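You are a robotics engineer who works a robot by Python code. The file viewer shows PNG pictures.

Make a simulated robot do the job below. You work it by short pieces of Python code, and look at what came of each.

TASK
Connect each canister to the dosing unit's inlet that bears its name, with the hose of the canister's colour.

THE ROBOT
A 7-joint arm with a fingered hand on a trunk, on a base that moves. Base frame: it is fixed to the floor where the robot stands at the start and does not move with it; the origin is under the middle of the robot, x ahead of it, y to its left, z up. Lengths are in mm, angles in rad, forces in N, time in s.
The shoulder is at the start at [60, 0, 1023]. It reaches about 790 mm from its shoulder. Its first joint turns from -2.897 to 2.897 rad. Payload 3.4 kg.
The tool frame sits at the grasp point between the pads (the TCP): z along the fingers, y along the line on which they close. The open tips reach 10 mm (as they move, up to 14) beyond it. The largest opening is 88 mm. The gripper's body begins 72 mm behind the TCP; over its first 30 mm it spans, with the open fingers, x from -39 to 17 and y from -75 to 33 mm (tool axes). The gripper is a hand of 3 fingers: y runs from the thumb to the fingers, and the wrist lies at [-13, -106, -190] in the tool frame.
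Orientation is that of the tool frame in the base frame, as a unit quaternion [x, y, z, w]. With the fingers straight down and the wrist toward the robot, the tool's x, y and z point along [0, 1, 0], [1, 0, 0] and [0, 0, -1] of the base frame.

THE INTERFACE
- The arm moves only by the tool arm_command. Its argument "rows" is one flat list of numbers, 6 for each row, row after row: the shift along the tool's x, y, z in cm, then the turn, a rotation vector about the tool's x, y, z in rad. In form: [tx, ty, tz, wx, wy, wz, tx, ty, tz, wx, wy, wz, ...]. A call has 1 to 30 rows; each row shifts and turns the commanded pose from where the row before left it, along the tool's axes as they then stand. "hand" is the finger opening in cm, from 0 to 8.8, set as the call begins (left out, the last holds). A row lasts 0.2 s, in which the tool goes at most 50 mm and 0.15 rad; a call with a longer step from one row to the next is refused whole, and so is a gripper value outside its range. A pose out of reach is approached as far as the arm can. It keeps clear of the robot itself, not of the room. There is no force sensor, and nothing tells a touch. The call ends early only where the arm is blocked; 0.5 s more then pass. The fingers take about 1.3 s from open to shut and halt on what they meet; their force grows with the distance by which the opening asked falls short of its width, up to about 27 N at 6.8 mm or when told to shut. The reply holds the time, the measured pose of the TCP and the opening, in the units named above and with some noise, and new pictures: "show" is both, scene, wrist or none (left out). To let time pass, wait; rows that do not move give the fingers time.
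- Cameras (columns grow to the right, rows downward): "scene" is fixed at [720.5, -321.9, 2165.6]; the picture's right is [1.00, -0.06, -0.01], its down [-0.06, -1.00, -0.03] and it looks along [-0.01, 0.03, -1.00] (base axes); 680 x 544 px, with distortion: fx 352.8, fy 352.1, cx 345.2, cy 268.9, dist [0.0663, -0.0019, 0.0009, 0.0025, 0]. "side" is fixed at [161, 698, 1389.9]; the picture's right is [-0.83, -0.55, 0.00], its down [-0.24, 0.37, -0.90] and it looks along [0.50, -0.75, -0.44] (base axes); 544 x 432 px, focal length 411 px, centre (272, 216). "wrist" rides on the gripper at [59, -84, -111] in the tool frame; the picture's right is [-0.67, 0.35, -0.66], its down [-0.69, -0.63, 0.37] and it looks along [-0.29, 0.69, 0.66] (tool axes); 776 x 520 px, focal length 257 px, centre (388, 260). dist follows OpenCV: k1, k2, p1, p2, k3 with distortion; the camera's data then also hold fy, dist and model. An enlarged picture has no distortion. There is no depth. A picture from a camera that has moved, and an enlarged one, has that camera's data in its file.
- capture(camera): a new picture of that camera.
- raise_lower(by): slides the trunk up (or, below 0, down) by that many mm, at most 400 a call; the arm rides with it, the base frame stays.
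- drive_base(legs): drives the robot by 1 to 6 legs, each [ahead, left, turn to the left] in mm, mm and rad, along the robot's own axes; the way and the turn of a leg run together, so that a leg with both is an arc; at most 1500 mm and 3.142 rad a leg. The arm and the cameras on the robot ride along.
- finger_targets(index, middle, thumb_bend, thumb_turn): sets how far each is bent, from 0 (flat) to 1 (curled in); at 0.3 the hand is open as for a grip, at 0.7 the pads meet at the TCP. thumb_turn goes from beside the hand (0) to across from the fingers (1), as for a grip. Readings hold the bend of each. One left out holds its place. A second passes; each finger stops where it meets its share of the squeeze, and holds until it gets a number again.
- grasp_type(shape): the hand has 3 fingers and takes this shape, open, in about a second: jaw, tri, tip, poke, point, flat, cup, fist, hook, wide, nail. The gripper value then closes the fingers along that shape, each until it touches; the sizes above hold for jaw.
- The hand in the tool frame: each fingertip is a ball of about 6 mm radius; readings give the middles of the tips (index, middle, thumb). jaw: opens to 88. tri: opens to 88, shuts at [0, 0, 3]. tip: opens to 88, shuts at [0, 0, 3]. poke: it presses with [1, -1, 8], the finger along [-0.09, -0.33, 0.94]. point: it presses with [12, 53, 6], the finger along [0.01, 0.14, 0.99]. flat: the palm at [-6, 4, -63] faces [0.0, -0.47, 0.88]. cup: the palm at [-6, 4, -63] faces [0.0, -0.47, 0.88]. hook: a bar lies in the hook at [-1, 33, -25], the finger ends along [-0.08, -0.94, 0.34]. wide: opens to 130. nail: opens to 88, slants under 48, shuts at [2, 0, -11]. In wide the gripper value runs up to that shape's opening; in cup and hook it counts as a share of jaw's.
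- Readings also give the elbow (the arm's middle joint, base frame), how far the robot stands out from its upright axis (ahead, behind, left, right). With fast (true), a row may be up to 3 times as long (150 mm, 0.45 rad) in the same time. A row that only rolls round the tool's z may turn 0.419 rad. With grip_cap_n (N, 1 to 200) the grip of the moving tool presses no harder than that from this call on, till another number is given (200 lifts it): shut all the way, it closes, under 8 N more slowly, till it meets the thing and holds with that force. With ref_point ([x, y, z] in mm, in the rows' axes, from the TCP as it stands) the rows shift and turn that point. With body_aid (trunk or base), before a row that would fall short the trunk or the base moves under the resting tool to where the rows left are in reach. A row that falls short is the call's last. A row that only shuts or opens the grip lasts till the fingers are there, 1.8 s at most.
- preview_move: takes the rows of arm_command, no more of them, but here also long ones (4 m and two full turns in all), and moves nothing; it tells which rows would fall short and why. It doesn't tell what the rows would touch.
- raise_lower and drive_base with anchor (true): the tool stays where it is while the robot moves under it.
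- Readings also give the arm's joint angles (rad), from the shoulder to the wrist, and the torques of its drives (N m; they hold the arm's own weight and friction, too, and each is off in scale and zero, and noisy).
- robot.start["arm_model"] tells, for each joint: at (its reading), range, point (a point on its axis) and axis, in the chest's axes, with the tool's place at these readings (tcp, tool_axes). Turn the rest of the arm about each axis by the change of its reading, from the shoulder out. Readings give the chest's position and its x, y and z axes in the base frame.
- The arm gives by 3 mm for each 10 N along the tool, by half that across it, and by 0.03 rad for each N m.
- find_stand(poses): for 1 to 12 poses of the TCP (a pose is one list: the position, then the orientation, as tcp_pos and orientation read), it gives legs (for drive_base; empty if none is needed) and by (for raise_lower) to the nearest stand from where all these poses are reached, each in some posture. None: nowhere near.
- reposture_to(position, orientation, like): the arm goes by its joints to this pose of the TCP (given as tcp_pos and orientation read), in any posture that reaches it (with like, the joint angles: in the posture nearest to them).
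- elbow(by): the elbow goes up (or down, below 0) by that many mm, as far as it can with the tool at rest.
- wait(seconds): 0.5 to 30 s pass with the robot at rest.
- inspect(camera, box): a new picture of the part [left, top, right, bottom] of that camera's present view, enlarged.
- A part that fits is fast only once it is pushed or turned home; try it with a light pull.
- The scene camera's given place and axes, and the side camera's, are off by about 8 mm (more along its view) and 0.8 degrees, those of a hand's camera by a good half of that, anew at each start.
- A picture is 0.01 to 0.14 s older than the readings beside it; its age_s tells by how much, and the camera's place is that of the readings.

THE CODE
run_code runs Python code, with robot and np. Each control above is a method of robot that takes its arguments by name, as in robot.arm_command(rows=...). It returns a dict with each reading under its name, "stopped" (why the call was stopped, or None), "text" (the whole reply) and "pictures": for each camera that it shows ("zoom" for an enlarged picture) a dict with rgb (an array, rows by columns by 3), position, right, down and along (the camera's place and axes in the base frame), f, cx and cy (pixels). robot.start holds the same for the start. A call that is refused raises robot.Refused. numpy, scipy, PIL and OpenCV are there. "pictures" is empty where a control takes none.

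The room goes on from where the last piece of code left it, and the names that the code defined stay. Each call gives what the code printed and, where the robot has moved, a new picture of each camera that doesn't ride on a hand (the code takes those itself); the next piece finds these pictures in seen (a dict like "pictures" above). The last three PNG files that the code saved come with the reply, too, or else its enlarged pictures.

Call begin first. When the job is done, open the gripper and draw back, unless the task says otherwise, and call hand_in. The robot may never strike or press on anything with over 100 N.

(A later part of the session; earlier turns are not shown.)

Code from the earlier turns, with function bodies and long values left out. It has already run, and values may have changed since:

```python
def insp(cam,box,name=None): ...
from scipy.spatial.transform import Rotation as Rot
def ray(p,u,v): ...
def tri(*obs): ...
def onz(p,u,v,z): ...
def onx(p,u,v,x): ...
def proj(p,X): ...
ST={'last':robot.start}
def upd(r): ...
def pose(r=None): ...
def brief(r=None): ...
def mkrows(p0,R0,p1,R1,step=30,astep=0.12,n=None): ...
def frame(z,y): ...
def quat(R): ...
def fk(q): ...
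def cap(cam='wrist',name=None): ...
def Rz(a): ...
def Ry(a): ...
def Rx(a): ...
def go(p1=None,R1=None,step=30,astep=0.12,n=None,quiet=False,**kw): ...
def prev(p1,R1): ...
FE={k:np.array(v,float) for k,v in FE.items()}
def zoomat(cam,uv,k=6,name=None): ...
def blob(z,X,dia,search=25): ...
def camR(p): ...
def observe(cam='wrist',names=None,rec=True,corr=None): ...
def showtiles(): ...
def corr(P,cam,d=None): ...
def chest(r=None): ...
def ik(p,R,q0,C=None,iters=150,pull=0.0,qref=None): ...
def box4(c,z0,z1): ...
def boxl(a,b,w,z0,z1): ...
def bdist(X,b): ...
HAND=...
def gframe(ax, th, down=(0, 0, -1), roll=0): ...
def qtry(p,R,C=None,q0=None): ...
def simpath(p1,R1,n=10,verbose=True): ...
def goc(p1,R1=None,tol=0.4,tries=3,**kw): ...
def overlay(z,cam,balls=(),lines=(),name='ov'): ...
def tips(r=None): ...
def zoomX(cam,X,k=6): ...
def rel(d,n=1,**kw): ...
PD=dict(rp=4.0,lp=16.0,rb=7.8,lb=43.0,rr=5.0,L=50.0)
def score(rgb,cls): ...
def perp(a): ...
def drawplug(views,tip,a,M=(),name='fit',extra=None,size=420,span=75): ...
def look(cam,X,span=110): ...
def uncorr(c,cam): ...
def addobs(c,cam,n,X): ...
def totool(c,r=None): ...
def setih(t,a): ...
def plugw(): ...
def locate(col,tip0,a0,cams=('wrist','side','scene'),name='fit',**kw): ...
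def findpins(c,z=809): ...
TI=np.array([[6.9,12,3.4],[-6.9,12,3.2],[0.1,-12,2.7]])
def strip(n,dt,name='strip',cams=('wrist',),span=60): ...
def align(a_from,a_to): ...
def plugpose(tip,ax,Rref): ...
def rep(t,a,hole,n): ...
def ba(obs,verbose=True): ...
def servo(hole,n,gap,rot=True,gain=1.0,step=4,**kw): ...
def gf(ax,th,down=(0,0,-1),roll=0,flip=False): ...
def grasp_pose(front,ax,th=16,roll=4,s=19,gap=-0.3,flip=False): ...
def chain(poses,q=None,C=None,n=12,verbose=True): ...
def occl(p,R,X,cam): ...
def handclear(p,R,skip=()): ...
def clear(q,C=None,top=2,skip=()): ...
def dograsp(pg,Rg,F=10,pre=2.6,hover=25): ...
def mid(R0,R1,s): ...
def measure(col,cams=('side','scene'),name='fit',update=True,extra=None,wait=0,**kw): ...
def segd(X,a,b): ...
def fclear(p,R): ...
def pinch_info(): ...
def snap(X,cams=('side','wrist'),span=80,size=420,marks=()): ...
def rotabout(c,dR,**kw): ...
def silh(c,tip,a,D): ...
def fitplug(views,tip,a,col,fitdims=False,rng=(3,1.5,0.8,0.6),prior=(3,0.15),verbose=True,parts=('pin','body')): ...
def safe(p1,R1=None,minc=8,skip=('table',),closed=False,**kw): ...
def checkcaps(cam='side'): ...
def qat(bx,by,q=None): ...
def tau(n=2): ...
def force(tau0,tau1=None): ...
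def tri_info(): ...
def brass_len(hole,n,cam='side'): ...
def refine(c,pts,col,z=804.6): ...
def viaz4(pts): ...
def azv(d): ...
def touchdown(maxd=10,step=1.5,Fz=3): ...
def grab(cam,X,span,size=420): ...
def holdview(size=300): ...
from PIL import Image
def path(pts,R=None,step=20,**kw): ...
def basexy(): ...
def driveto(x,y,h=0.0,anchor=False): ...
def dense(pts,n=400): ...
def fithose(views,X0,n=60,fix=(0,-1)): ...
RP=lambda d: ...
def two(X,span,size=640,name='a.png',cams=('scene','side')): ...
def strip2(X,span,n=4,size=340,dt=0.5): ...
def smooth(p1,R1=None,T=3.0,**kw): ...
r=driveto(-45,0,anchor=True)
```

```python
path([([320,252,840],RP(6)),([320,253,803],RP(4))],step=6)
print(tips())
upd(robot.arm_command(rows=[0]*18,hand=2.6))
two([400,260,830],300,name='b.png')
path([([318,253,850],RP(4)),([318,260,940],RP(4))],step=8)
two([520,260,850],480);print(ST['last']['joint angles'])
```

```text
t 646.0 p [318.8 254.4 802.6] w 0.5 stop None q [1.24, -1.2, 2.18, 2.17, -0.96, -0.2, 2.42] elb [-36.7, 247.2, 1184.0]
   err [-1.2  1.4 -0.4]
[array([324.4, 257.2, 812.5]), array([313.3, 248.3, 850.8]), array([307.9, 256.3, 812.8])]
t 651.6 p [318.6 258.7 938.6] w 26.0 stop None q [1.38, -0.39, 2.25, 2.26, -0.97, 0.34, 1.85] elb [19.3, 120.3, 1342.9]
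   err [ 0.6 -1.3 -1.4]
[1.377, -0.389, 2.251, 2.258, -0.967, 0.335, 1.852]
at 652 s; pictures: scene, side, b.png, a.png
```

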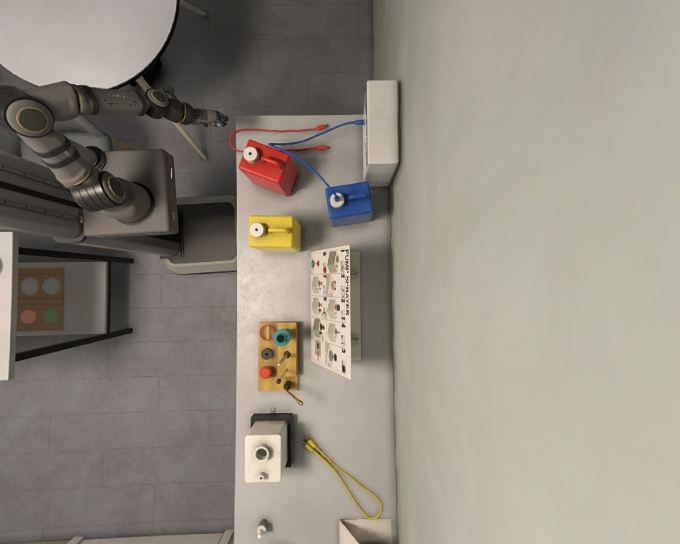

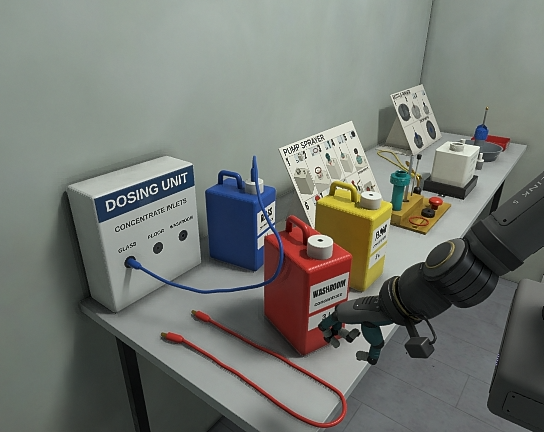

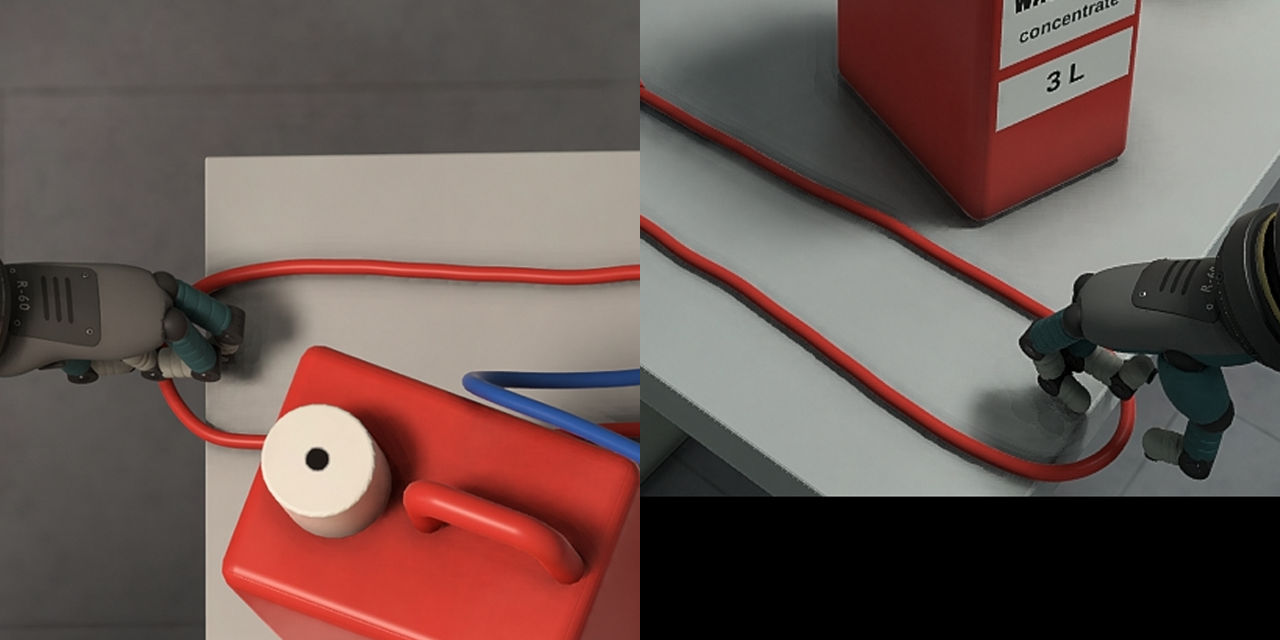

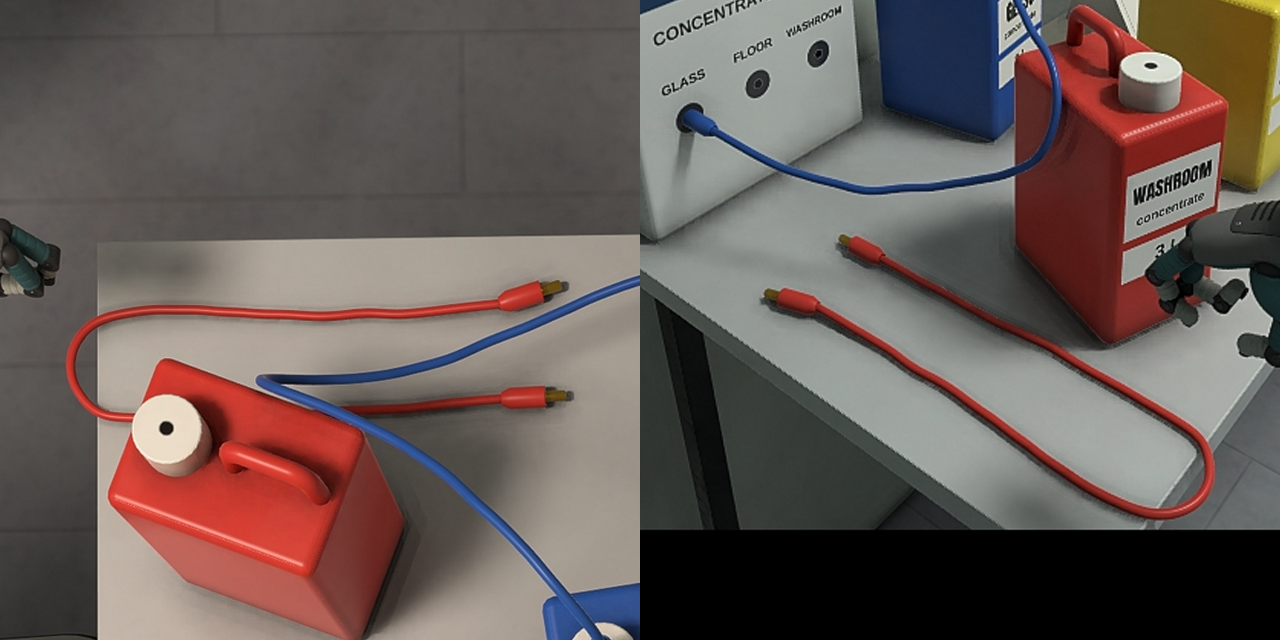

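```python
print(HAND); print(PD)
tI,aI=locate('R',[710,209,808.2],[1,0.03,0],cams=('side','scene'),name='f1')
tO,aO=locate('R',[707,293,808.2],[1,0.17,0],cams=('side','scene'),name='f2')
print(tI,aI.round(3).tolist(),tO,aO.round(3).tolist())
cs=look('scene',[660,80,960],span=520);cd=look('side',[660,80,960],span=520)
Image.fromarray(np.hstack([cs['rgb'][:544],np.pad(cd['rgb'],((0,112),(0,0),(0,0)))])).save('cs.png')
```

```text
[((10, 32, -15), 8), ((-10, 32, -15), 8), ((10, 42, -35), 9), ((-12, 42, -35), 9), ((8, 30, -72), 11), ((-14, 30, -72), 11), ((0, -32, -15), 8), ((0, -44, -35), 10), ((0, -38, -60), 15), ((-8, 0, -85), 22), ((-10, -25, -100), 22), ((-13, -52, -119), 38), ((-13, -70, -143), 39), ((-13, -88, -166), 40), ((63, -94, -120), 28), ((35, -72, -122), 15)]
{'rp': 3.72, 'lp': 16.0, 'rb': 7.7, 'lb': 43.0, 'rr': 5.0, 'L': 50.0}
tip [699.  205.  808.2] axis [1.0, -0.022, -0.005] n [59, 62] med 0.11 sd [0.07, 0.09, 0.18]
tip [701.3 291.9 808. ] axis [0.973, 0.23, -0.007] n [59, 57] med 0.08 sd [0.07, 0.06, 0.11]
[699.  205.  808.2] [1.0, -0.022, -0.005] [701.3 291.9 808. ] [0.973, 0.23, -0.007]
at 652 s; pictures: f1.png, f2.png, cs.png
```

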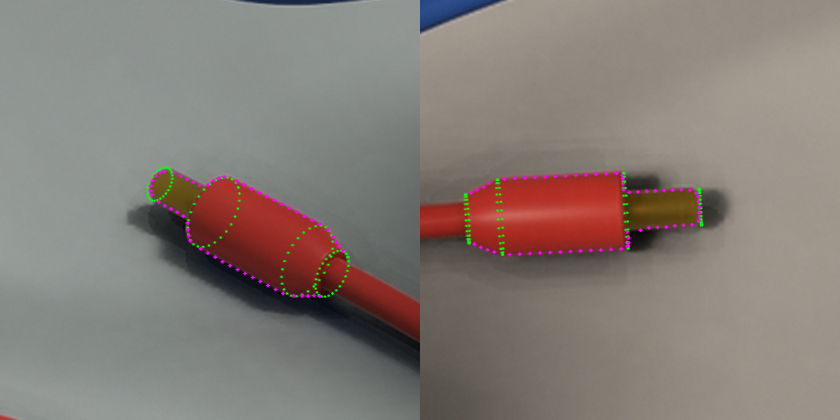

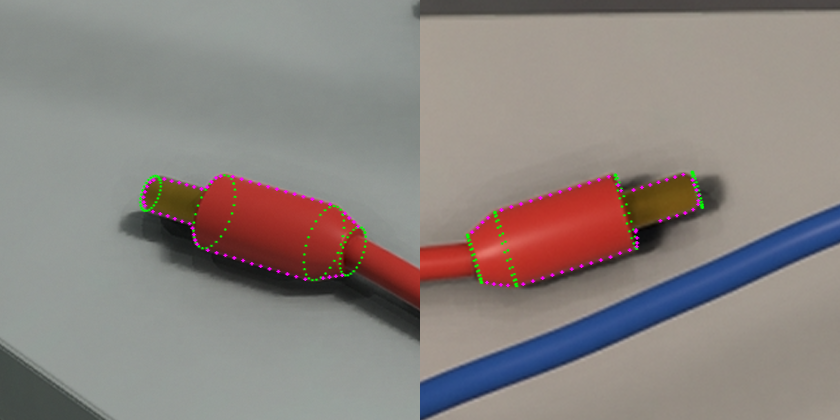

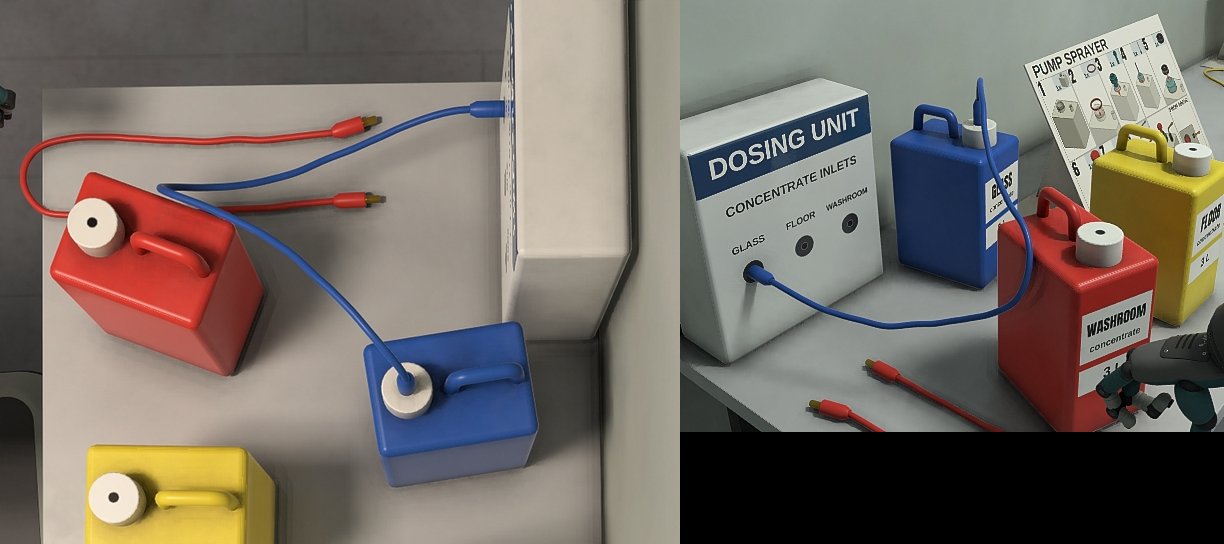

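```python
FEATS={k:v for k,v in FE.items()};print(FEATS)
def capR_(az,th,flip,roll=0): return gf([0,0,-1],th,down=azv(az),roll=roll,flip=flip)
pg,Rg=grasp_pose(tI-16*aI,aI,th=5,roll=3,s=15.5,flip=True)
print(pg,Rg.round(2).tolist(),TI)
cp,cR=chest()
def C_(x,y,z=None): return (np.array([x+2,y,cp[2] if z is None else z]),np.eye(3))
q0=np.array([0.3,0.3,0.2,1.4,0.0,1.0,0.0])
for seed in ([0.3,0.6,0,1.0,1.2,1.2,0],[0.3,0.6,0,1.0,-1.8,-1.2,0],[0.3,0.6,0,1.0,-1.2,1.2,2],[0.3,0.6,0,1.0,1.8,-1.2,-2]):
    q,ok=ik(pg,Rg,np.array(seed,float),C_(118,160));print('seed',seed,ok,q.round(2).tolist(),clear(q,C_(118,160),3,skip=('table',)))
    if ok:
        q1=chain([(pg+[0,60,25],Rg),(pg+[-20,70,120],Rg),([540,270,1100],capR_(-70,5,True)),([490,220,1110],capR_(-45,5,True))],q,C_(118,160))
        q2=q1
        for s in np.linspace(0,1,8): q2,ok=ik([490,220,1110],capR_(-45,5,True),q2,C_(118-178*s,160-160*s))
        chain([([444,120,1085],capR_(-20,5,True)),([444,120,1042],capR_(-20,5,True))],q2,C_(-60,0))
```

```text
{'cR': array([ 444.3,  119.6, 1027.3]), 'cY': array([ 447.6, -129.8, 1027. ]), 'cB': array([ 716. ,  -50.4, 1027.1]), 'iG': array([830.4, 247. , 910.3]), 'iF': array([825.9, 172.4, 910.3]), 'iW': array([821.5,  97.5, 910. ]), 'pN': array([758. , 202.9, 808.1]), 'pF': array([762.5, 282.9, 808.2])}
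[667.3 205.9 809.6] [[1.0, -0.02, 0.09], [-0.02, -1.0, -0.05], [0.09, 0.05, -0.99]] [[  6.9  12.    3.4]
 [ -6.9  12.    3.2]
 [  0.1 -12.    2.7]]
seed [0.3, 0.6, 0, 1.0, 1.2, 1.2, 0] True [-0.85, 1.33, -0.84, 1.27, 0.19, 0.98, 1.95] [(84, 'unit', 'h(63, -94, -120)'), (85, 'red', 'h(-12, 42, -35)'), (153, 'capR', 'upper')]
[-0.91, 1.33, -0.84, 1.14, 0.19, 1.15, 2.01] fail 0 minj6 1.00 maxstep 0.02 worst (14, 'table', 'h(0, -32, -15)', 0.08) end [(37, 'table', 'h(0, -32, -15)'), (101, 'unit', 'h(63, -94, -120)')]
[-1.03, 1.09, -0.93, 1.3, 0.13, 1.25, 1.94] fail 0 minj6 1.16 maxstep 0.02 worst (45, 'table', 'h(0, -32, -15)', 0.08) end [(123, 'red', 'h(-12, 42, -35)'), (124, 'unit', 'h(63, -94, -120)')]
[-2.04, 0.68, -1.26, 2.22, -1.19, 0.95, 0.86] fail 0 minj6 0.95 maxstep 0.14 worst (125, 'red', 'h(-12, 42, -35)', 0.08) end [(143, 'red', 'h(0, -32, -15)'), (148, 'capR', 'h(0, -32, -15)')]
[-2.84, 1.36, -1.87, 2.55, -0.96, 0.12, 0.68] fail 7 minj6 0.12 maxstep 0.38 worst (121, 'capR', 'h(0, -32, -15)', 0.5) end [(199, 'red', 'upper'), (201, 'capR', 'upper')]
[-1.8, 1.95, -1.64, 2.52, -0.12, -1.05, 0.5] fail 0 minj6 0.02 maxstep 0.11 worst (43, 'capR', 'h(10, 32, -15)', 1.0) end [(43, 'capR', 'h(10, 32, -15)'), (60, 'redH', 'h(10, 32, -15)')]
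[-1.87, 2.02, -1.46, 2.51, 0.07, -0.97, 0.46] fail 0 minj6 0.97 maxstep 0.02 worst (8, 'capR', 'h(10, 32, -15)', 1.0) end [(8, 'capR', 'h(10, 32, -15)'), (24, 'red', 'h(10, 32, -15)')]
seed [0.3, 0.6, 0, 1.0, -1.8, -1.2, 0] True [-0.89, 1.38, -0.91, 1.27, -2.84, -1.0, -1.25] [(84, 'unit', 'h(63, -94, -120)'), (85, 'red', 'h(-12, 42, -35)'), (154, 'capR', 'upper')]
[-0.94, 1.37, -0.93, 1.13, -2.84, -1.17, -1.19] fail 0 minj6 1.01 maxstep 0.02 worst (14, 'table', 'h(0, -32, -15)', 0.08) end [(37, 'table', 'h(0, -32, -15)'), (101, 'unit', 'h(63, -94, -120)')]
[-1.1, 1.18, -1.08, 1.3, -2.84, -1.27, -1.3] fail 0 minj6 1.17 maxstep 0.02 worst (45, 'table', 'h(0, -32, -15)', 0.08) end [(123, 'red', 'h(-12, 42, -35)'), (124, 'unit', 'h(63, -94, -120)')]
[-2.15, 1.52, -1.63, 2.19, -2.84, -0.55, -2.98] fail 3 minj6 0.55 maxstep 0.18 worst (125, 'red', 'h(-12, 42, -35)', 0.08) end [(142, 'red', 'h(0, -32, -15)'), (156, 'capR', 'h(0, -32, -15)')]
[-2.84, 1.25, -2.14, 2.55, -2.84, -0.11, -2.98] fail 12 minj6 0.11 maxstep 0.14 worst (115, 'red', 'h(0, -32, -15)', 0.5) end [(199, 'red', 'upper'), (201, 'capR', 'upper')]
[-1.81, 1.96, -1.63, 2.55, -2.84, 1.09, -2.63] fail 12 minj6 0.03 maxstep 0.42 worst (59, 'capR', 'h(0, -44, -35)', 0.5) end [(79, 'red', 'h(63, -94, -120)'), (92, 'capR', 'h(63, -94, -120)')]
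[-1.83, 1.73, -1.43, 2.52, -2.84, 1.01, -2.98] fail 12 minj6 1.01 maxstep 0.36 worst (35, 'capR', 'h(0, -32, -15)', 1.0) end [(35, 'capR', 'h(0, -32, -15)'), (53, 'redH', 'h(0, -32, -15)')]
seed [0.3, 0.6, 0, 1.0, -1.2, 1.2, 2] True [-0.15, 1.14, 0.29, 1.27, -1.03, 1.23, 2.54] [(84, 'unit', 'h(63, -94, -120)'), (85, 'red', 'h(-12, 42, -35)'), (108, 'capR', 'upper')]
[-0.26, 1.16, 0.33, 1.13, -0.99, 1.37, 2.53] fail 0 minj6 1.24 maxstep 0.01 worst (14, 'table', 'h(0, -32, -15)', 0.08) end [(37, 'table', 'h(0, -32, -15)'), (101, 'unit', 'h(63, -94, -120)')]
[-0.24, 0.89, 0.39, 1.3, -0.92, 1.48, 2.49] fail 0 minj6 1.37 maxstep 0.02 worst (45, 'table', 'h(0, -32, -15)', 0.08) end [(123, 'red', 'h(-12, 42, -35)'), (124, 'unit', 'h(63, -94, -120)')]
[-0.5, 0.28, 0.43, 2.22, -1.66, 1.56, 0.95] fail 0 minj6 1.56 maxstep 0.15 worst (125, 'red', 'h(-12, 42, -35)', 0.08) end [(143, 'red', 'h(0, -32, -15)'), (148, 'capR', 'h(0, -32, -15)')]
[-0.55, -0.73, 0.36, 2.55, -1.81, 0.92, 0.9] fail 7 minj6 0.92 maxstep 0.25 worst (121, 'capR', 'h(0, -32, -15)', 0.5) end [(199, 'red', 'upper'), (201, 'capR', 'upper')]
[0.09, 0.1, 0.45, 2.54, -2.84, 0.99, 1.54] fail 3 minj6 0.97 maxstep 0.14 worst (34, 'capR', 'h(10, 32, -15)', 1.0) end [(34, 'capR', 'h(10, 32, -15)'), (36, 'redH', 'h(10, 32, -15)')]
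[-1.73, 1.16, -1.34, 2.52, -2.84, 1.06, 2.7] fail 12 minj6 1.01 maxstep 0.54 worst (7, 'capR', 'h(10, 32, -15)', 0.75) end [(27, 'capR', 'h(10, 32, -15)'), (40, 'redH', 'h(10, 32, -15)')]
seed [0.3, 0.6, 0, 1.0, 1.8, -1.2, -2] True [-0.17, 1.13, 0.26, 1.27, 2.13, -1.22, -0.61] [(84, 'unit', 'h(63, -94, -120)'), (85, 'red', 'h(-12, 42, -35)'), (109, 'capR', 'upper')]
[-0.27, 1.16, 0.31, 1.13, 2.18, -1.36, -0.62] fail 0 minj6 1.23 maxstep 0.01 worst (14, 'table', 'h(0, -32, -15)', 0.08) end [(37, 'table', 'h(0, -32, -15)'), (101, 'unit', 'h(63, -94, -120)')]
[-0.26, 0.89, 0.36, 1.3, 2.24, -1.47, -0.66] fail 0 minj6 1.36 maxstep 0.02 worst (45, 'table', 'h(0, -32, -15)', 0.08) end [(123, 'red', 'h(-12, 42, -35)'), (124, 'unit', 'h(63, -94, -120)')]
[-0.53, 0.28, 0.4, 2.22, 1.48, -1.55, -2.19] fail 0 minj6 1.55 maxstep 0.15 worst (125, 'red', 'h(-12, 42, -35)', 0.08) end [(143, 'red', 'h(0, -32, -15)'), (148, 'capR', 'h(0, -32, -15)')]
[-0.57, -0.71, 0.33, 2.55, 1.32, -0.94, -2.24] fail 7 minj6 0.94 maxstep 0.24 worst (121, 'capR', 'h(0, -32, -15)', 0.5) end [(199, 'red', 'upper'), (201, 'capR', 'upper')]
[-0.13, 0.09, 0.23, 2.52, 0.07, -0.98, -1.58] fail 0 minj6 0.97 maxstep 0.11 worst (43, 'capR', 'h(10, 32, -15)', 1.0) end [(43, 'capR', 'h(10, 32, -15)'), (60, 'redH', 'h(10, 32, -15)')]
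[-0.13, 0.28, 0.22, 2.51, 0.06, -1.15, -1.6] fail 0 minj6 0.99 maxstep 0.02 worst (8, 'capR', 'h(10, 32, -15)', 1.0) end [(8, 'capR', 'h(10, 32, -15)'), (24, 'red', 'h(10, 32, -15)')]
at 652 s; pictures: none, as the robot has not moved
```

```python
cRp=FE['cR']
for flip in (True,False):
  for az in (-75,-60,-45,-30,-15,0,15,30,45):
    R=capR_(az,5,flip);o=[]
    for gap in (3,-8):
        p=cRp+[0,0,16+15.5+gap]-R@[0,0,3.2];o.append([occl(p,R,cRp,c) for c in ('side','scene')]+[occl(p,R,cRp+[0,0,gap+10],c) for c in ('side','scene')])
    p=cRp+[0,0,15.5]-R@[0,0,3.2]
    print(flip,az,o,handclear(p,R,skip=('capR',)))
```

```text
True -75 [[-15, 8, -6, 6], [-6, 6, -5, 6]] [(25, 'red', 0), (28, 'redH', 1)]
True -60 [[-15, 10, -11, 7], [-11, 7, -10, 7]] [(25, 'red', 0), (36, 'redH', 1)]
True -45 [[-5, 11, -6, 7], [-6, 8, -6, 7]] [(25, 'red', 0), (43, 'redH', 1)]
True -30 [[-2, 8, -4, 5], [-3, 5, -5, 5]] [(25, 'red', 0), (50, 'redH', 1)]
True -15 [[-4, 5, -3, 3], [-2, 3, -4, 3]] [(25, 'red', 0), (48, 'redH', 6)]
True 0 [[-2, 2, -5, 0], [-4, 0, -5, 0]] [(25, 'red', 0), (41, 'redH', 6)]
True 15 [[5, 0, -1, -1], [0, -1, -1, -1]] [(26, 'red', 0), (33, 'redH', 6)]
True 30 [[10, -2, 1, -3], [2, -4, 1, -3]] [(25, 'redH', 6), (26, 'red', 0)]
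True 45 [[13, -1, 2, -3], [4, -3, 2, -3]] [(10, 'yel', 14), (16, 'capY', 16)]
False -75 [[-10, 9, 0, 6], [0, 7, 0, 6]] [(26, 'red', 1), (27, 'redH', 6)]
False -60 [[-7, 11, 2, 8], [1, 8, 3, 8]] [(26, 'red', 1), (36, 'redH', 6)]
False -45 [[0, 9, 3, 6], [3, 7, 4, 6]] [(25, 'red', 1), (43, 'redH', 6)]
False -30 [[-11, 7, -10, 5], [-10, 5, -11, 5]] [(25, 'red', 1), (50, 'redH', 6)]
False -15 [[-5, 4, -4, 3], [-5, 3, -4, 3]] [(24, 'red', 3), (48, 'redH', 0)]
False 0 [[3, 1, -4, 0], [-3, 1, -4, 0]] [(24, 'red', 3), (41, 'redH', 0)]
False 15 [[10, -1, 3, -2], [4, -1, 2, -2]] [(24, 'red', 3), (33, 'redH', 0)]
False 30 [[16, -4, 7, -4], [8, -4, 7, -5]] [(24, 'red', 3), (25, 'redH', 0)]
False 45 [[18, -4, 8, -2], [9, -2, 7, -2]] [(16, 'redH', 1), (24, 'red', 3)]
at 652 s; pictures: none, as the robot has not moved
```

```python
path([([330,290,1100],RP(4)),([400,260,1280],RP(10))],step=25)
upd(robot.grasp_type(shape='tri'))
driveto(116,160)
qg,ok=ik(pg,Rg,np.array([-0.17,1.13,0.26,1.27,2.13,-1.22,-0.61]))
H=np.array([560,330,1230.])
qH=chain([(pg+[0,70,25],Rg),(pg+[-20,90,200],Rg),(H,Rg)],qg)
print(ok,qg.round(2).tolist(),qH.round(2).tolist(),ST['last']['joint angles'])
```

```text
t 655.2 p [ 401.9  260.  1280.9] w 26.0 stop None q [1.33, -0.16, 1.96, 1.34, -0.37, 1.1, 0.74] elb [31.9, 57.6, 1364.5]
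   err [1.9 0.  0.9]
[161.27393038004098, 161.43286338219275, 0.007] -> [116.9 161.4  -0. ] None
t 658.1 p [ 562.1  423.9 1281.5] w 87.6 stop None q [1.32, -0.15, 1.96, 1.34, -0.38, 1.1, 0.74] elb [192.9, 217.4, 1365.5]
[-0.29, 1.19, 0.31, 1.06, 2.18, -1.39, -0.64] fail 0 minj6 1.24 maxstep 0.02 worst (14, 'table', 'h(0, -32, -15)', 0.08) end [(37, 'table', 'h(0, -32, -15)'), (106, 'unit', 'h(63, -94, -120)')]
[-0.29, 0.82, 0.39, 1.14, 2.27, -1.65, -0.78] fail 0 minj6 1.40 maxstep 0.04 worst (51, 'table', 'h(0, -32, -15)', 0.08) end [(141, 'unit', 'h(63, -94, -120)'), (148, 'red', 'h(-12, 42, -35)')]
[-1.03, 0.59, -0.7, 0.85, 2.81, -1.99, -1.27] fail 3 minj6 1.68 maxstep 0.43 worst (153, 'red', 'h(-12, 42, -35)', 0.08) end [(204, 'red', 'upper'), (206, 'capR', 'upper')]
True [-0.17, 1.15, 0.26, 1.23, 2.13, -1.22, -0.63] [-1.03, 0.59, -0.7, 0.85, 2.81, -1.99, -1.27] [1.321, -0.15, 1.96, 1.344, -0.384, 1.1, 0.745]
at 658 s; pictures: scene, side
```

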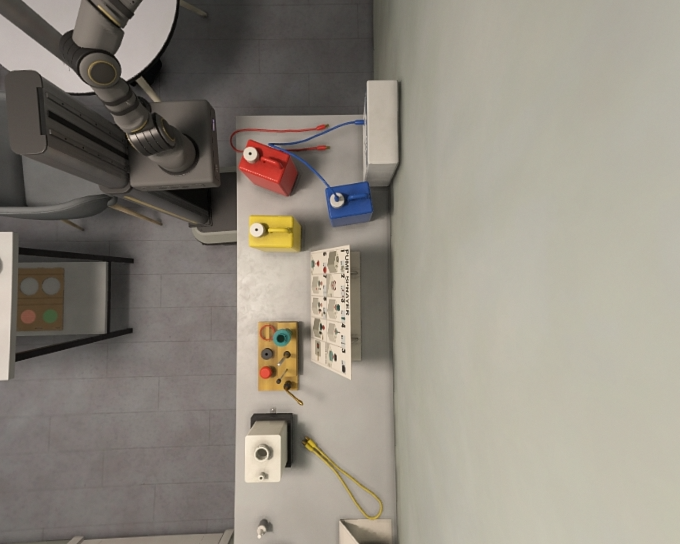

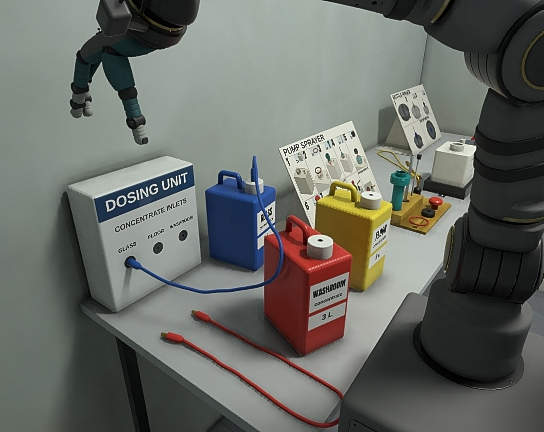

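```python
RH=mid(Rg,capR_(-60,5,True),0.5);H=np.array([590,380,1220.])
qH=chain([(pg+[0,70,25],Rg),(pg+[-20,90,200],Rg),(H,RH)],qg)
def quat(R): return [float(x) for x in Rot.from_matrix(R).as_quat()]
q0=np.array(ST['last']['joint angles']);cp,cR=chest()
for s in np.linspace(0,1,11):
    q=q0+(qH-q0)*s;t,R,_,_=fk(q);print(round(s,1),(cR@t+cp).round(),clear(q,top=1))
```

```text
[-0.29, 1.19, 0.31, 1.06, 2.18, -1.39, -0.64] fail 0 minj6 1.24 maxstep 0.02 worst (14, 'table', 'h(0, -32, -15)', 0.08) end [(37, 'table', 'h(0, -32, -15)'), (106, 'unit', 'h(63, -94, -120)')]
[-0.29, 0.82, 0.39, 1.14, 2.27, -1.65, -0.78] fail 0 minj6 1.40 maxstep 0.04 worst (51, 'table', 'h(0, -32, -15)', 0.08) end [(141, 'unit', 'h(63, -94, -120)'), (148, 'red', 'h(-12, 42, -35)')]
[-0.86, 0.78, 0.06, 0.8, 1.8, -1.97, -2.09] fail 0 minj6 1.72 maxstep 0.13 worst (159, 'unit', 'h(63, -94, -120)', 0.08) end [(199, 'capR', 'upper'), (204, 'red', 'upper')]
0.0 [ 563.  422. 1281.] [(204, 'red', 'upper')]
0.1 [ 565.  481. 1358.] [(204, 'red', 'upper')]
0.2 [ 571.  506. 1447.] [(204, 'red', 'upper')]
0.3 [ 593.  494. 1527.] [(204, 'red', 'upper')]
0.4 [ 636.  455. 1573.] [(204, 'red', 'upper')]
0.5 [ 692.  407. 1570.] [(204, 'red', 'upper')]
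0.6 [ 739.  368. 1519.] [(203, 'capR', 'upper')]
0.7 [ 759.  347. 1436.] [(191, 'wall', 'h(10, 32, -15)')]
0.8 [ 739.  344. 1346.] [(196, 'capR', 'upper')]
0.9 [ 680.  356. 1270.] [(196, 'capR', 'upper')]
1.0 [ 590.  380. 1220.] [(199, 'capR', 'upper')]
at 658 s; pictures: none, as the robot has not moved
```

```python
RH=mid(Rg,capR_(-50,5,True),0.6);H=np.array([600,380,1190.])
qH=chain([(pg+[0,70,25],Rg),(pg+[-20,90,200],Rg),(H,RH)],qg)
upd(robot.arm_command(rows=[0]*6,hand=2.6))
try:
    r=upd(robot.reposture_to(position=[float(x) for x in H],orientation=quat(RH),like=[float(x) for x in qH]));brief()
except robot.Refused as e: print('refused',e)
```

```text
[-0.29, 1.19, 0.31, 1.06, 2.18, -1.39, -0.64] fail 0 minj6 1.24 maxstep 0.02 worst (14, 'table', 'h(0, -32, -15)', 0.08) end [(37, 'table', 'h(0, -32, -15)'), (106, 'unit', 'h(63, -94, -120)')]
[-0.29, 0.82, 0.39, 1.14, 2.27, -1.65, -0.78] fail 0 minj6 1.40 maxstep 0.04 worst (51, 'table', 'h(0, -32, -15)', 0.08) end [(141, 'unit', 'h(63, -94, -120)'), (148, 'red', 'h(-12, 42, -35)')]
[-0.71, 0.64, 0.32, 1.24, 1.58, -1.83, -2.03] fail 0 minj6 1.72 maxstep 0.11 worst (160, 'unit', 'h(63, -94, -120)', 0.08) end [(202, 'capR', 'upper'), (204, 'red', 'upper')]
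t 664.0 p [ 600.7  380.7 1190.4] w 25.7 stop None q [-0.69, 0.64, 0.35, 1.25, 1.57, -1.84, -2.03] elb [307.3, 284.9, 1298.6]
at 664 s; pictures: scene, side
```

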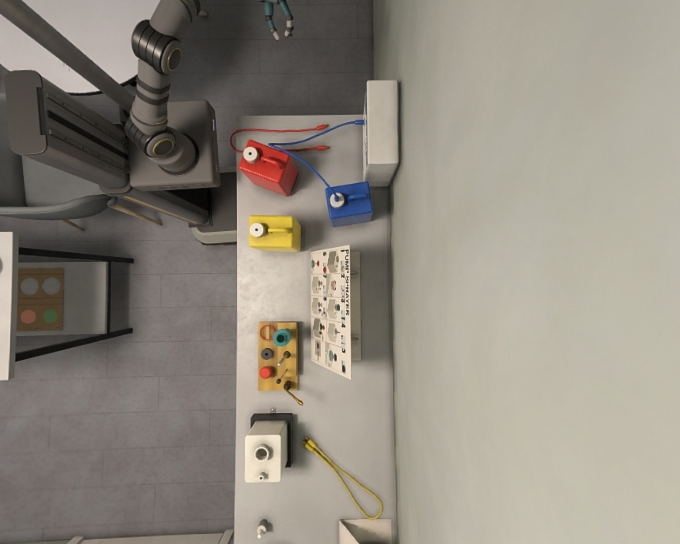

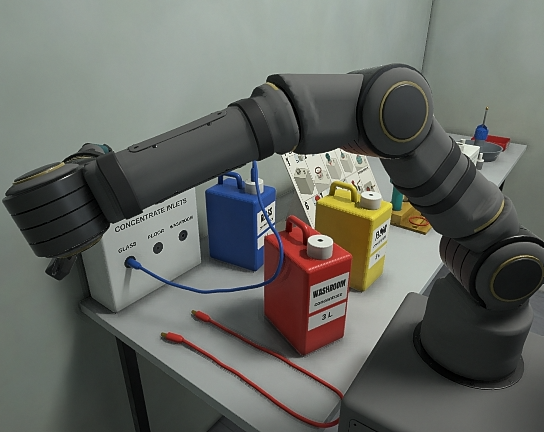

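```python
safe(pg+[-15,90,190],Rg,step=25)
safe(pg+[0,82,30],Rg,step=15)
two([660,240,870],330)
cap('wrist','w')
```

```text
t 667.1 p [651.4 296.  998.2] w 25.7 stop None q [-0.28, 0.86, 0.41, 1.12, 2.25, -1.64, -0.77] elb [379.8, 229.1, 1260.2]
   err [-0.9  0.1 -1.4] [0.21, 0.14, -0.46]
   worst (134, 'unit', 'h(63, -94, -120)', 1.0)
t 669.8 p [668.8 286.1 839.4] w 25.7 stop None q [-0.29, 1.21, 0.35, 1.02, 2.15, -1.43, -0.64] elb [415.9, 246.5, 1174.1]
   err [ 1.5 -1.8 -0.2] [-0.16, -0.19, 0.11]
   worst (113, 'capR', 'elbow', 1.0)
at 670 s; pictures: scene, side, a.png, w.png
```

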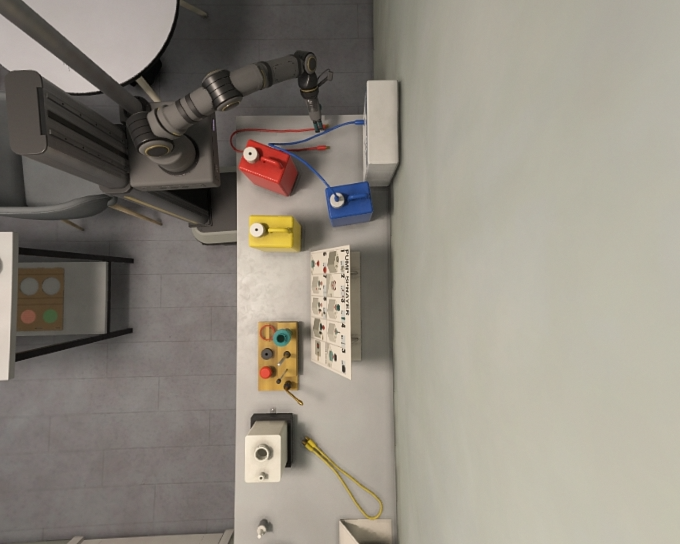

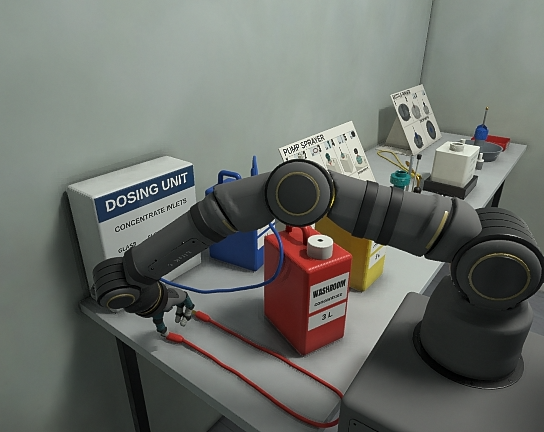

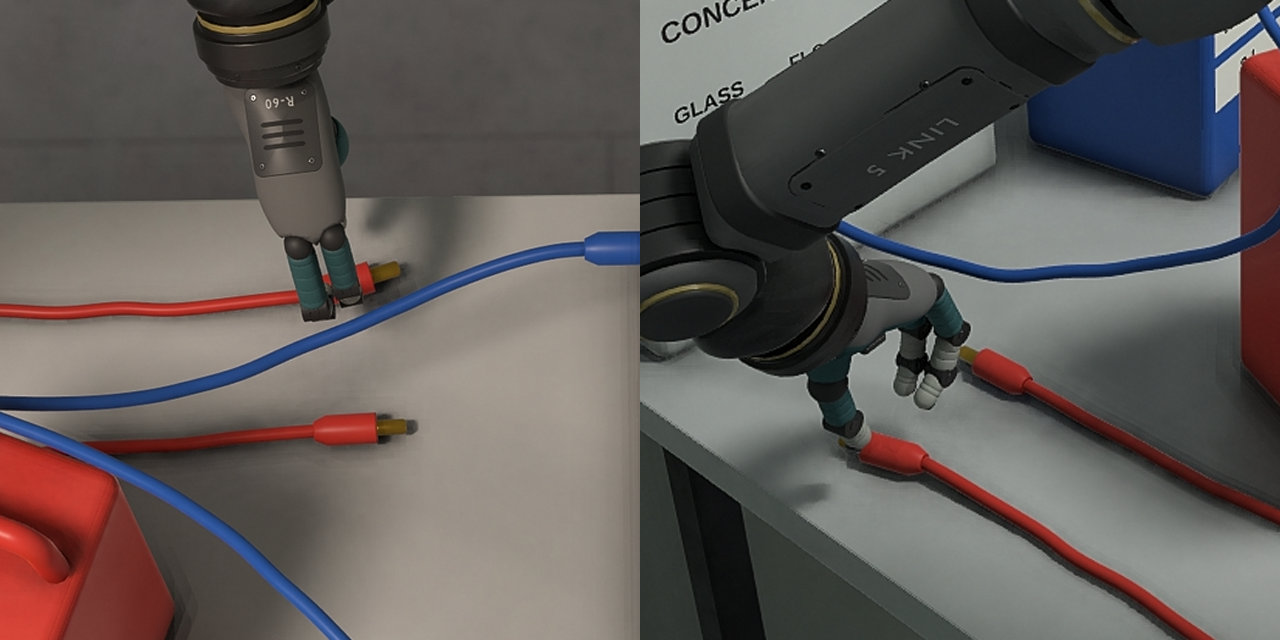

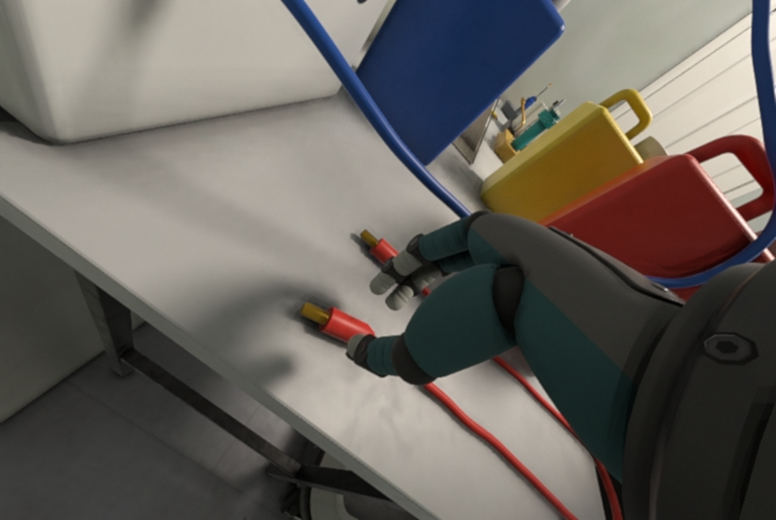

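```python
go(pg+[0,60,22],Rg,step=8)
go(pg+[0,0,20],Rg,step=7)
upd(robot.wait(seconds=0.5))
t1,a1=locate('R',tI,aI,cams=('wrist','side','scene'),name='f1')
two([640,190,880],380)
```

```text
t 671.6 p [666.6 266.8 833. ] w 25.7 stop None q [-0.25, 1.18, 0.35, 1.1, 2.14, -1.38, -0.62] elb [416.7, 236.0, 1179.0]
   err [-0.7  0.9  1.4] [-0.16, -0.19, 0.11]
t 673.8 p [666.7 206.4 828.8] w 25.7 stop None q [-0.13, 1.1, 0.32, 1.27, 2.1, -1.26, -0.63] elb [417.3, 204.1, 1197.9]
   err [-0.6  0.5 -0.8] [-0.05, -0.19, 0.11]
tip [699.1 205.1 807.7] axis [0.999, -0.026, -0.02] n [25, 35, 28] med 0.05 sd [0.07, 0.09, 0.19]
at 674 s; pictures: scene, side, f1.png, a.png
```

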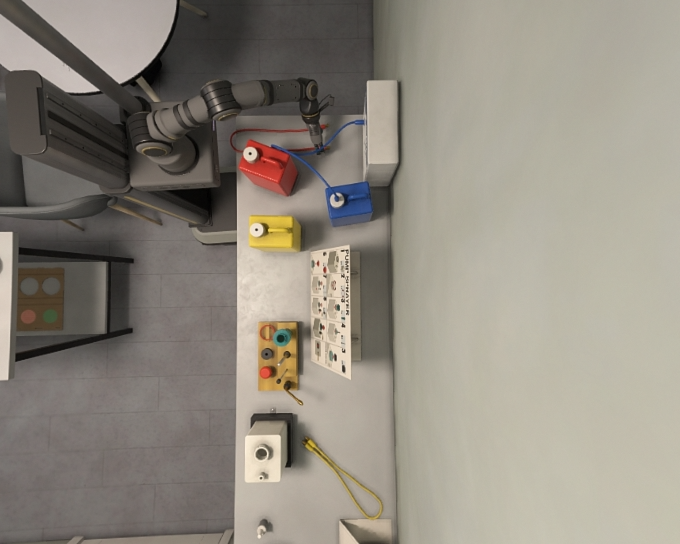

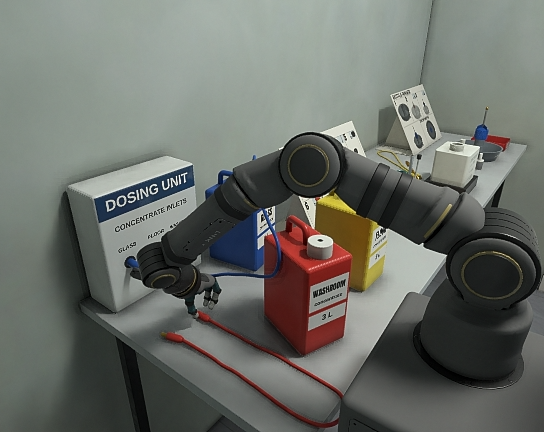

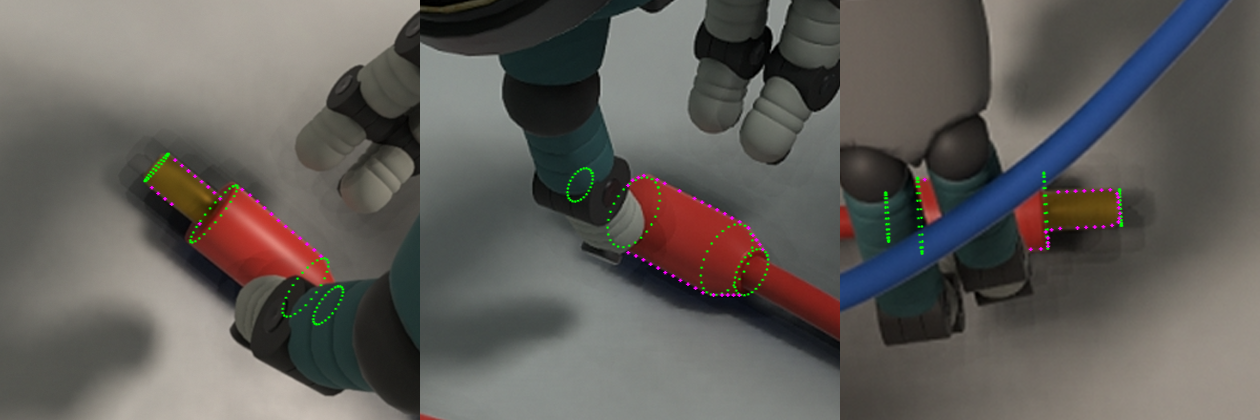

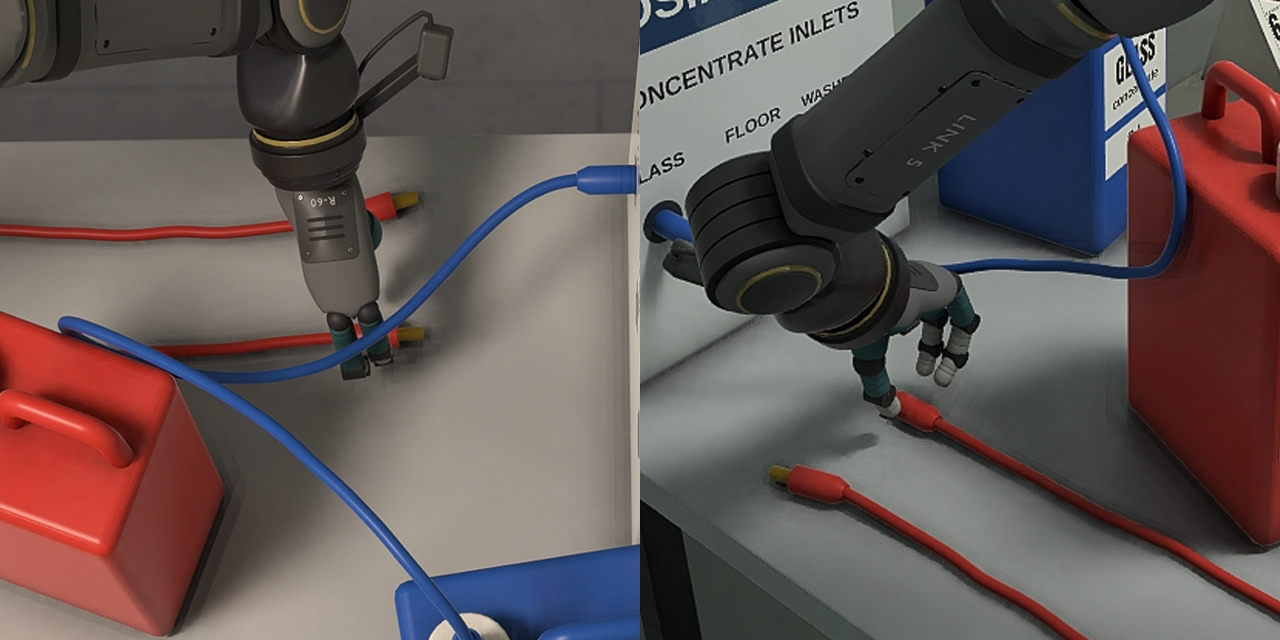

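```python
goc(pg+[0,0,4],Rg,step=5,tol=0.7,tries=1)
print([x.round(1) for x in tips()])
t0=touchdown(maxd=10,step=1.5,Fz=3)
print(ST['last']['fingertips'])
X=pg
Image.fromarray(np.hstack([snap(X,cams=(c,),span=80,marks=tips()) for c in ('wrist','side','scene')])).save('a.png')
```

```text
t 676.2 p [667.  206.9 813.9] w 25.7 stop None q [-0.13, 1.14, 0.31, 1.25, 2.09, -1.24, -0.62] elb [424.2, 203.8, 1189.9]
   err [-0.3  1.   0.3] [0.3, -0.19, 0.12] [(16, 'table', 'h(0, -32, -15)'), (84, 'red', 'h(-12, 42, -35)')]
[array([674.5, 187.4, 812.7]), array([659.6, 188.1, 811. ]), array([667.5, 226.7, 810.4])]
touch [666.4 207.  810.8] [ 0.5 -0.7 -3.6] [809.6, 807.9, 807.3]
[[7.7, 19.3, 2.8], [-7.3, 18.8, 3.1], [-0.1, -20.0, 2.6]]
at 681 s; pictures: scene, side, a.png
```

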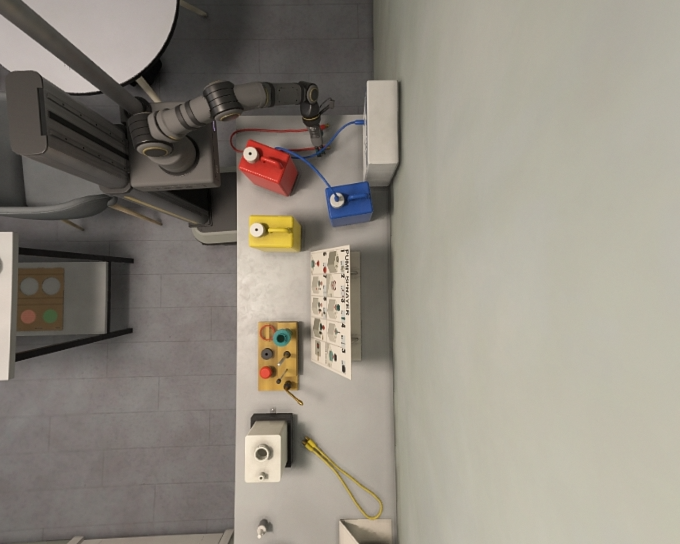

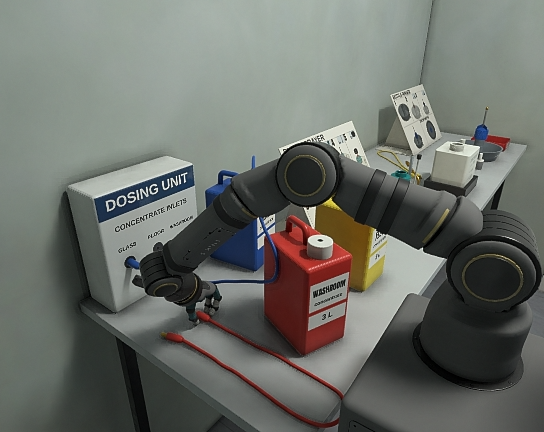

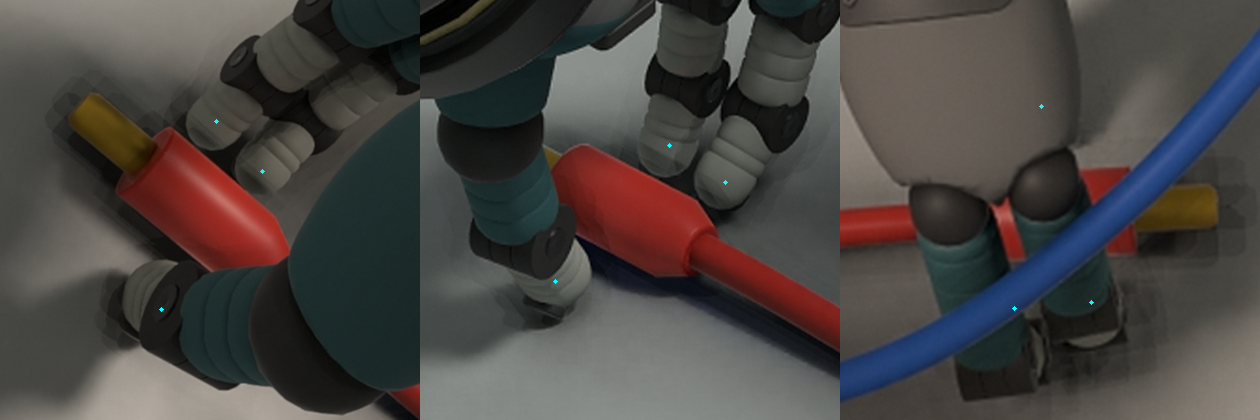

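```python
pg,Rg=grasp_pose(tI-16*aI,aI,th=0.5,roll=1.2,s=15.0,flip=True)
goc(pg+[0,0,4],Rg,step=3,astep=0.03,tol=0.7,tries=1)
print([x.round(1) for x in tips()])
t0=touchdown(maxd=10,step=1.5,Fz=3)
r=upd(robot.arm_command(rows=[0]*12,hand=0,grip_cap_n=6));print(r['width'],r['fingertips'],[x.round(1) for x in tips()])
r=upd(robot.arm_command(rows=[0]*12,hand=0,grip_cap_n=12));print(r['width'],r['fingertips'],[x.round(1) for x in tips()])
Image.fromarray(np.hstack([snap(pg,cams=(c,),span=80,marks=tips()) for c in ('wrist','side','scene')])).save('a.png')
```

```text
t 682.7 p [666.5 205.9 814. ] w 25.8 stop None q [-0.12, 1.16, 0.32, 1.18, 2.16, -1.28, -0.74] elb [424.5, 200.3, 1179.3]
   err [-1.5  0.1  0.6] [0.18, 0.14, 0.12] [(18, 'table', 'h(0, -32, -15)'), (76, 'unit', 'h(63, -94, -120)')]
[array([673.8, 186.4, 811.6]), array([658.8, 187.2, 811.2]), array([666.8, 225.8, 811. ])]
touch [665.9 205.5 811.1] [ 1.  -0.9 -5.9] [808.6, 808.2, 808.8]
3.9 [[7.5, 8.0, 4.2], [-7.3, 9.0, 3.7], [0.3, -15.5, 3.6]] [array([674.2, 197.1, 807. ]), array([659.4, 196.4, 807.3]), array([667.4, 220.7, 807.2])]
3.3 [[7.5, 8.0, 4.2], [-7.3, 9.0, 3.7], [-0.7, -15.0, 3.9]] [array([674.3, 197.2, 807. ]), array([659.5, 196.5, 807.3]), array([666.5, 220.4, 806.9])]
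at 690 s; pictures: scene, side, a.png
```

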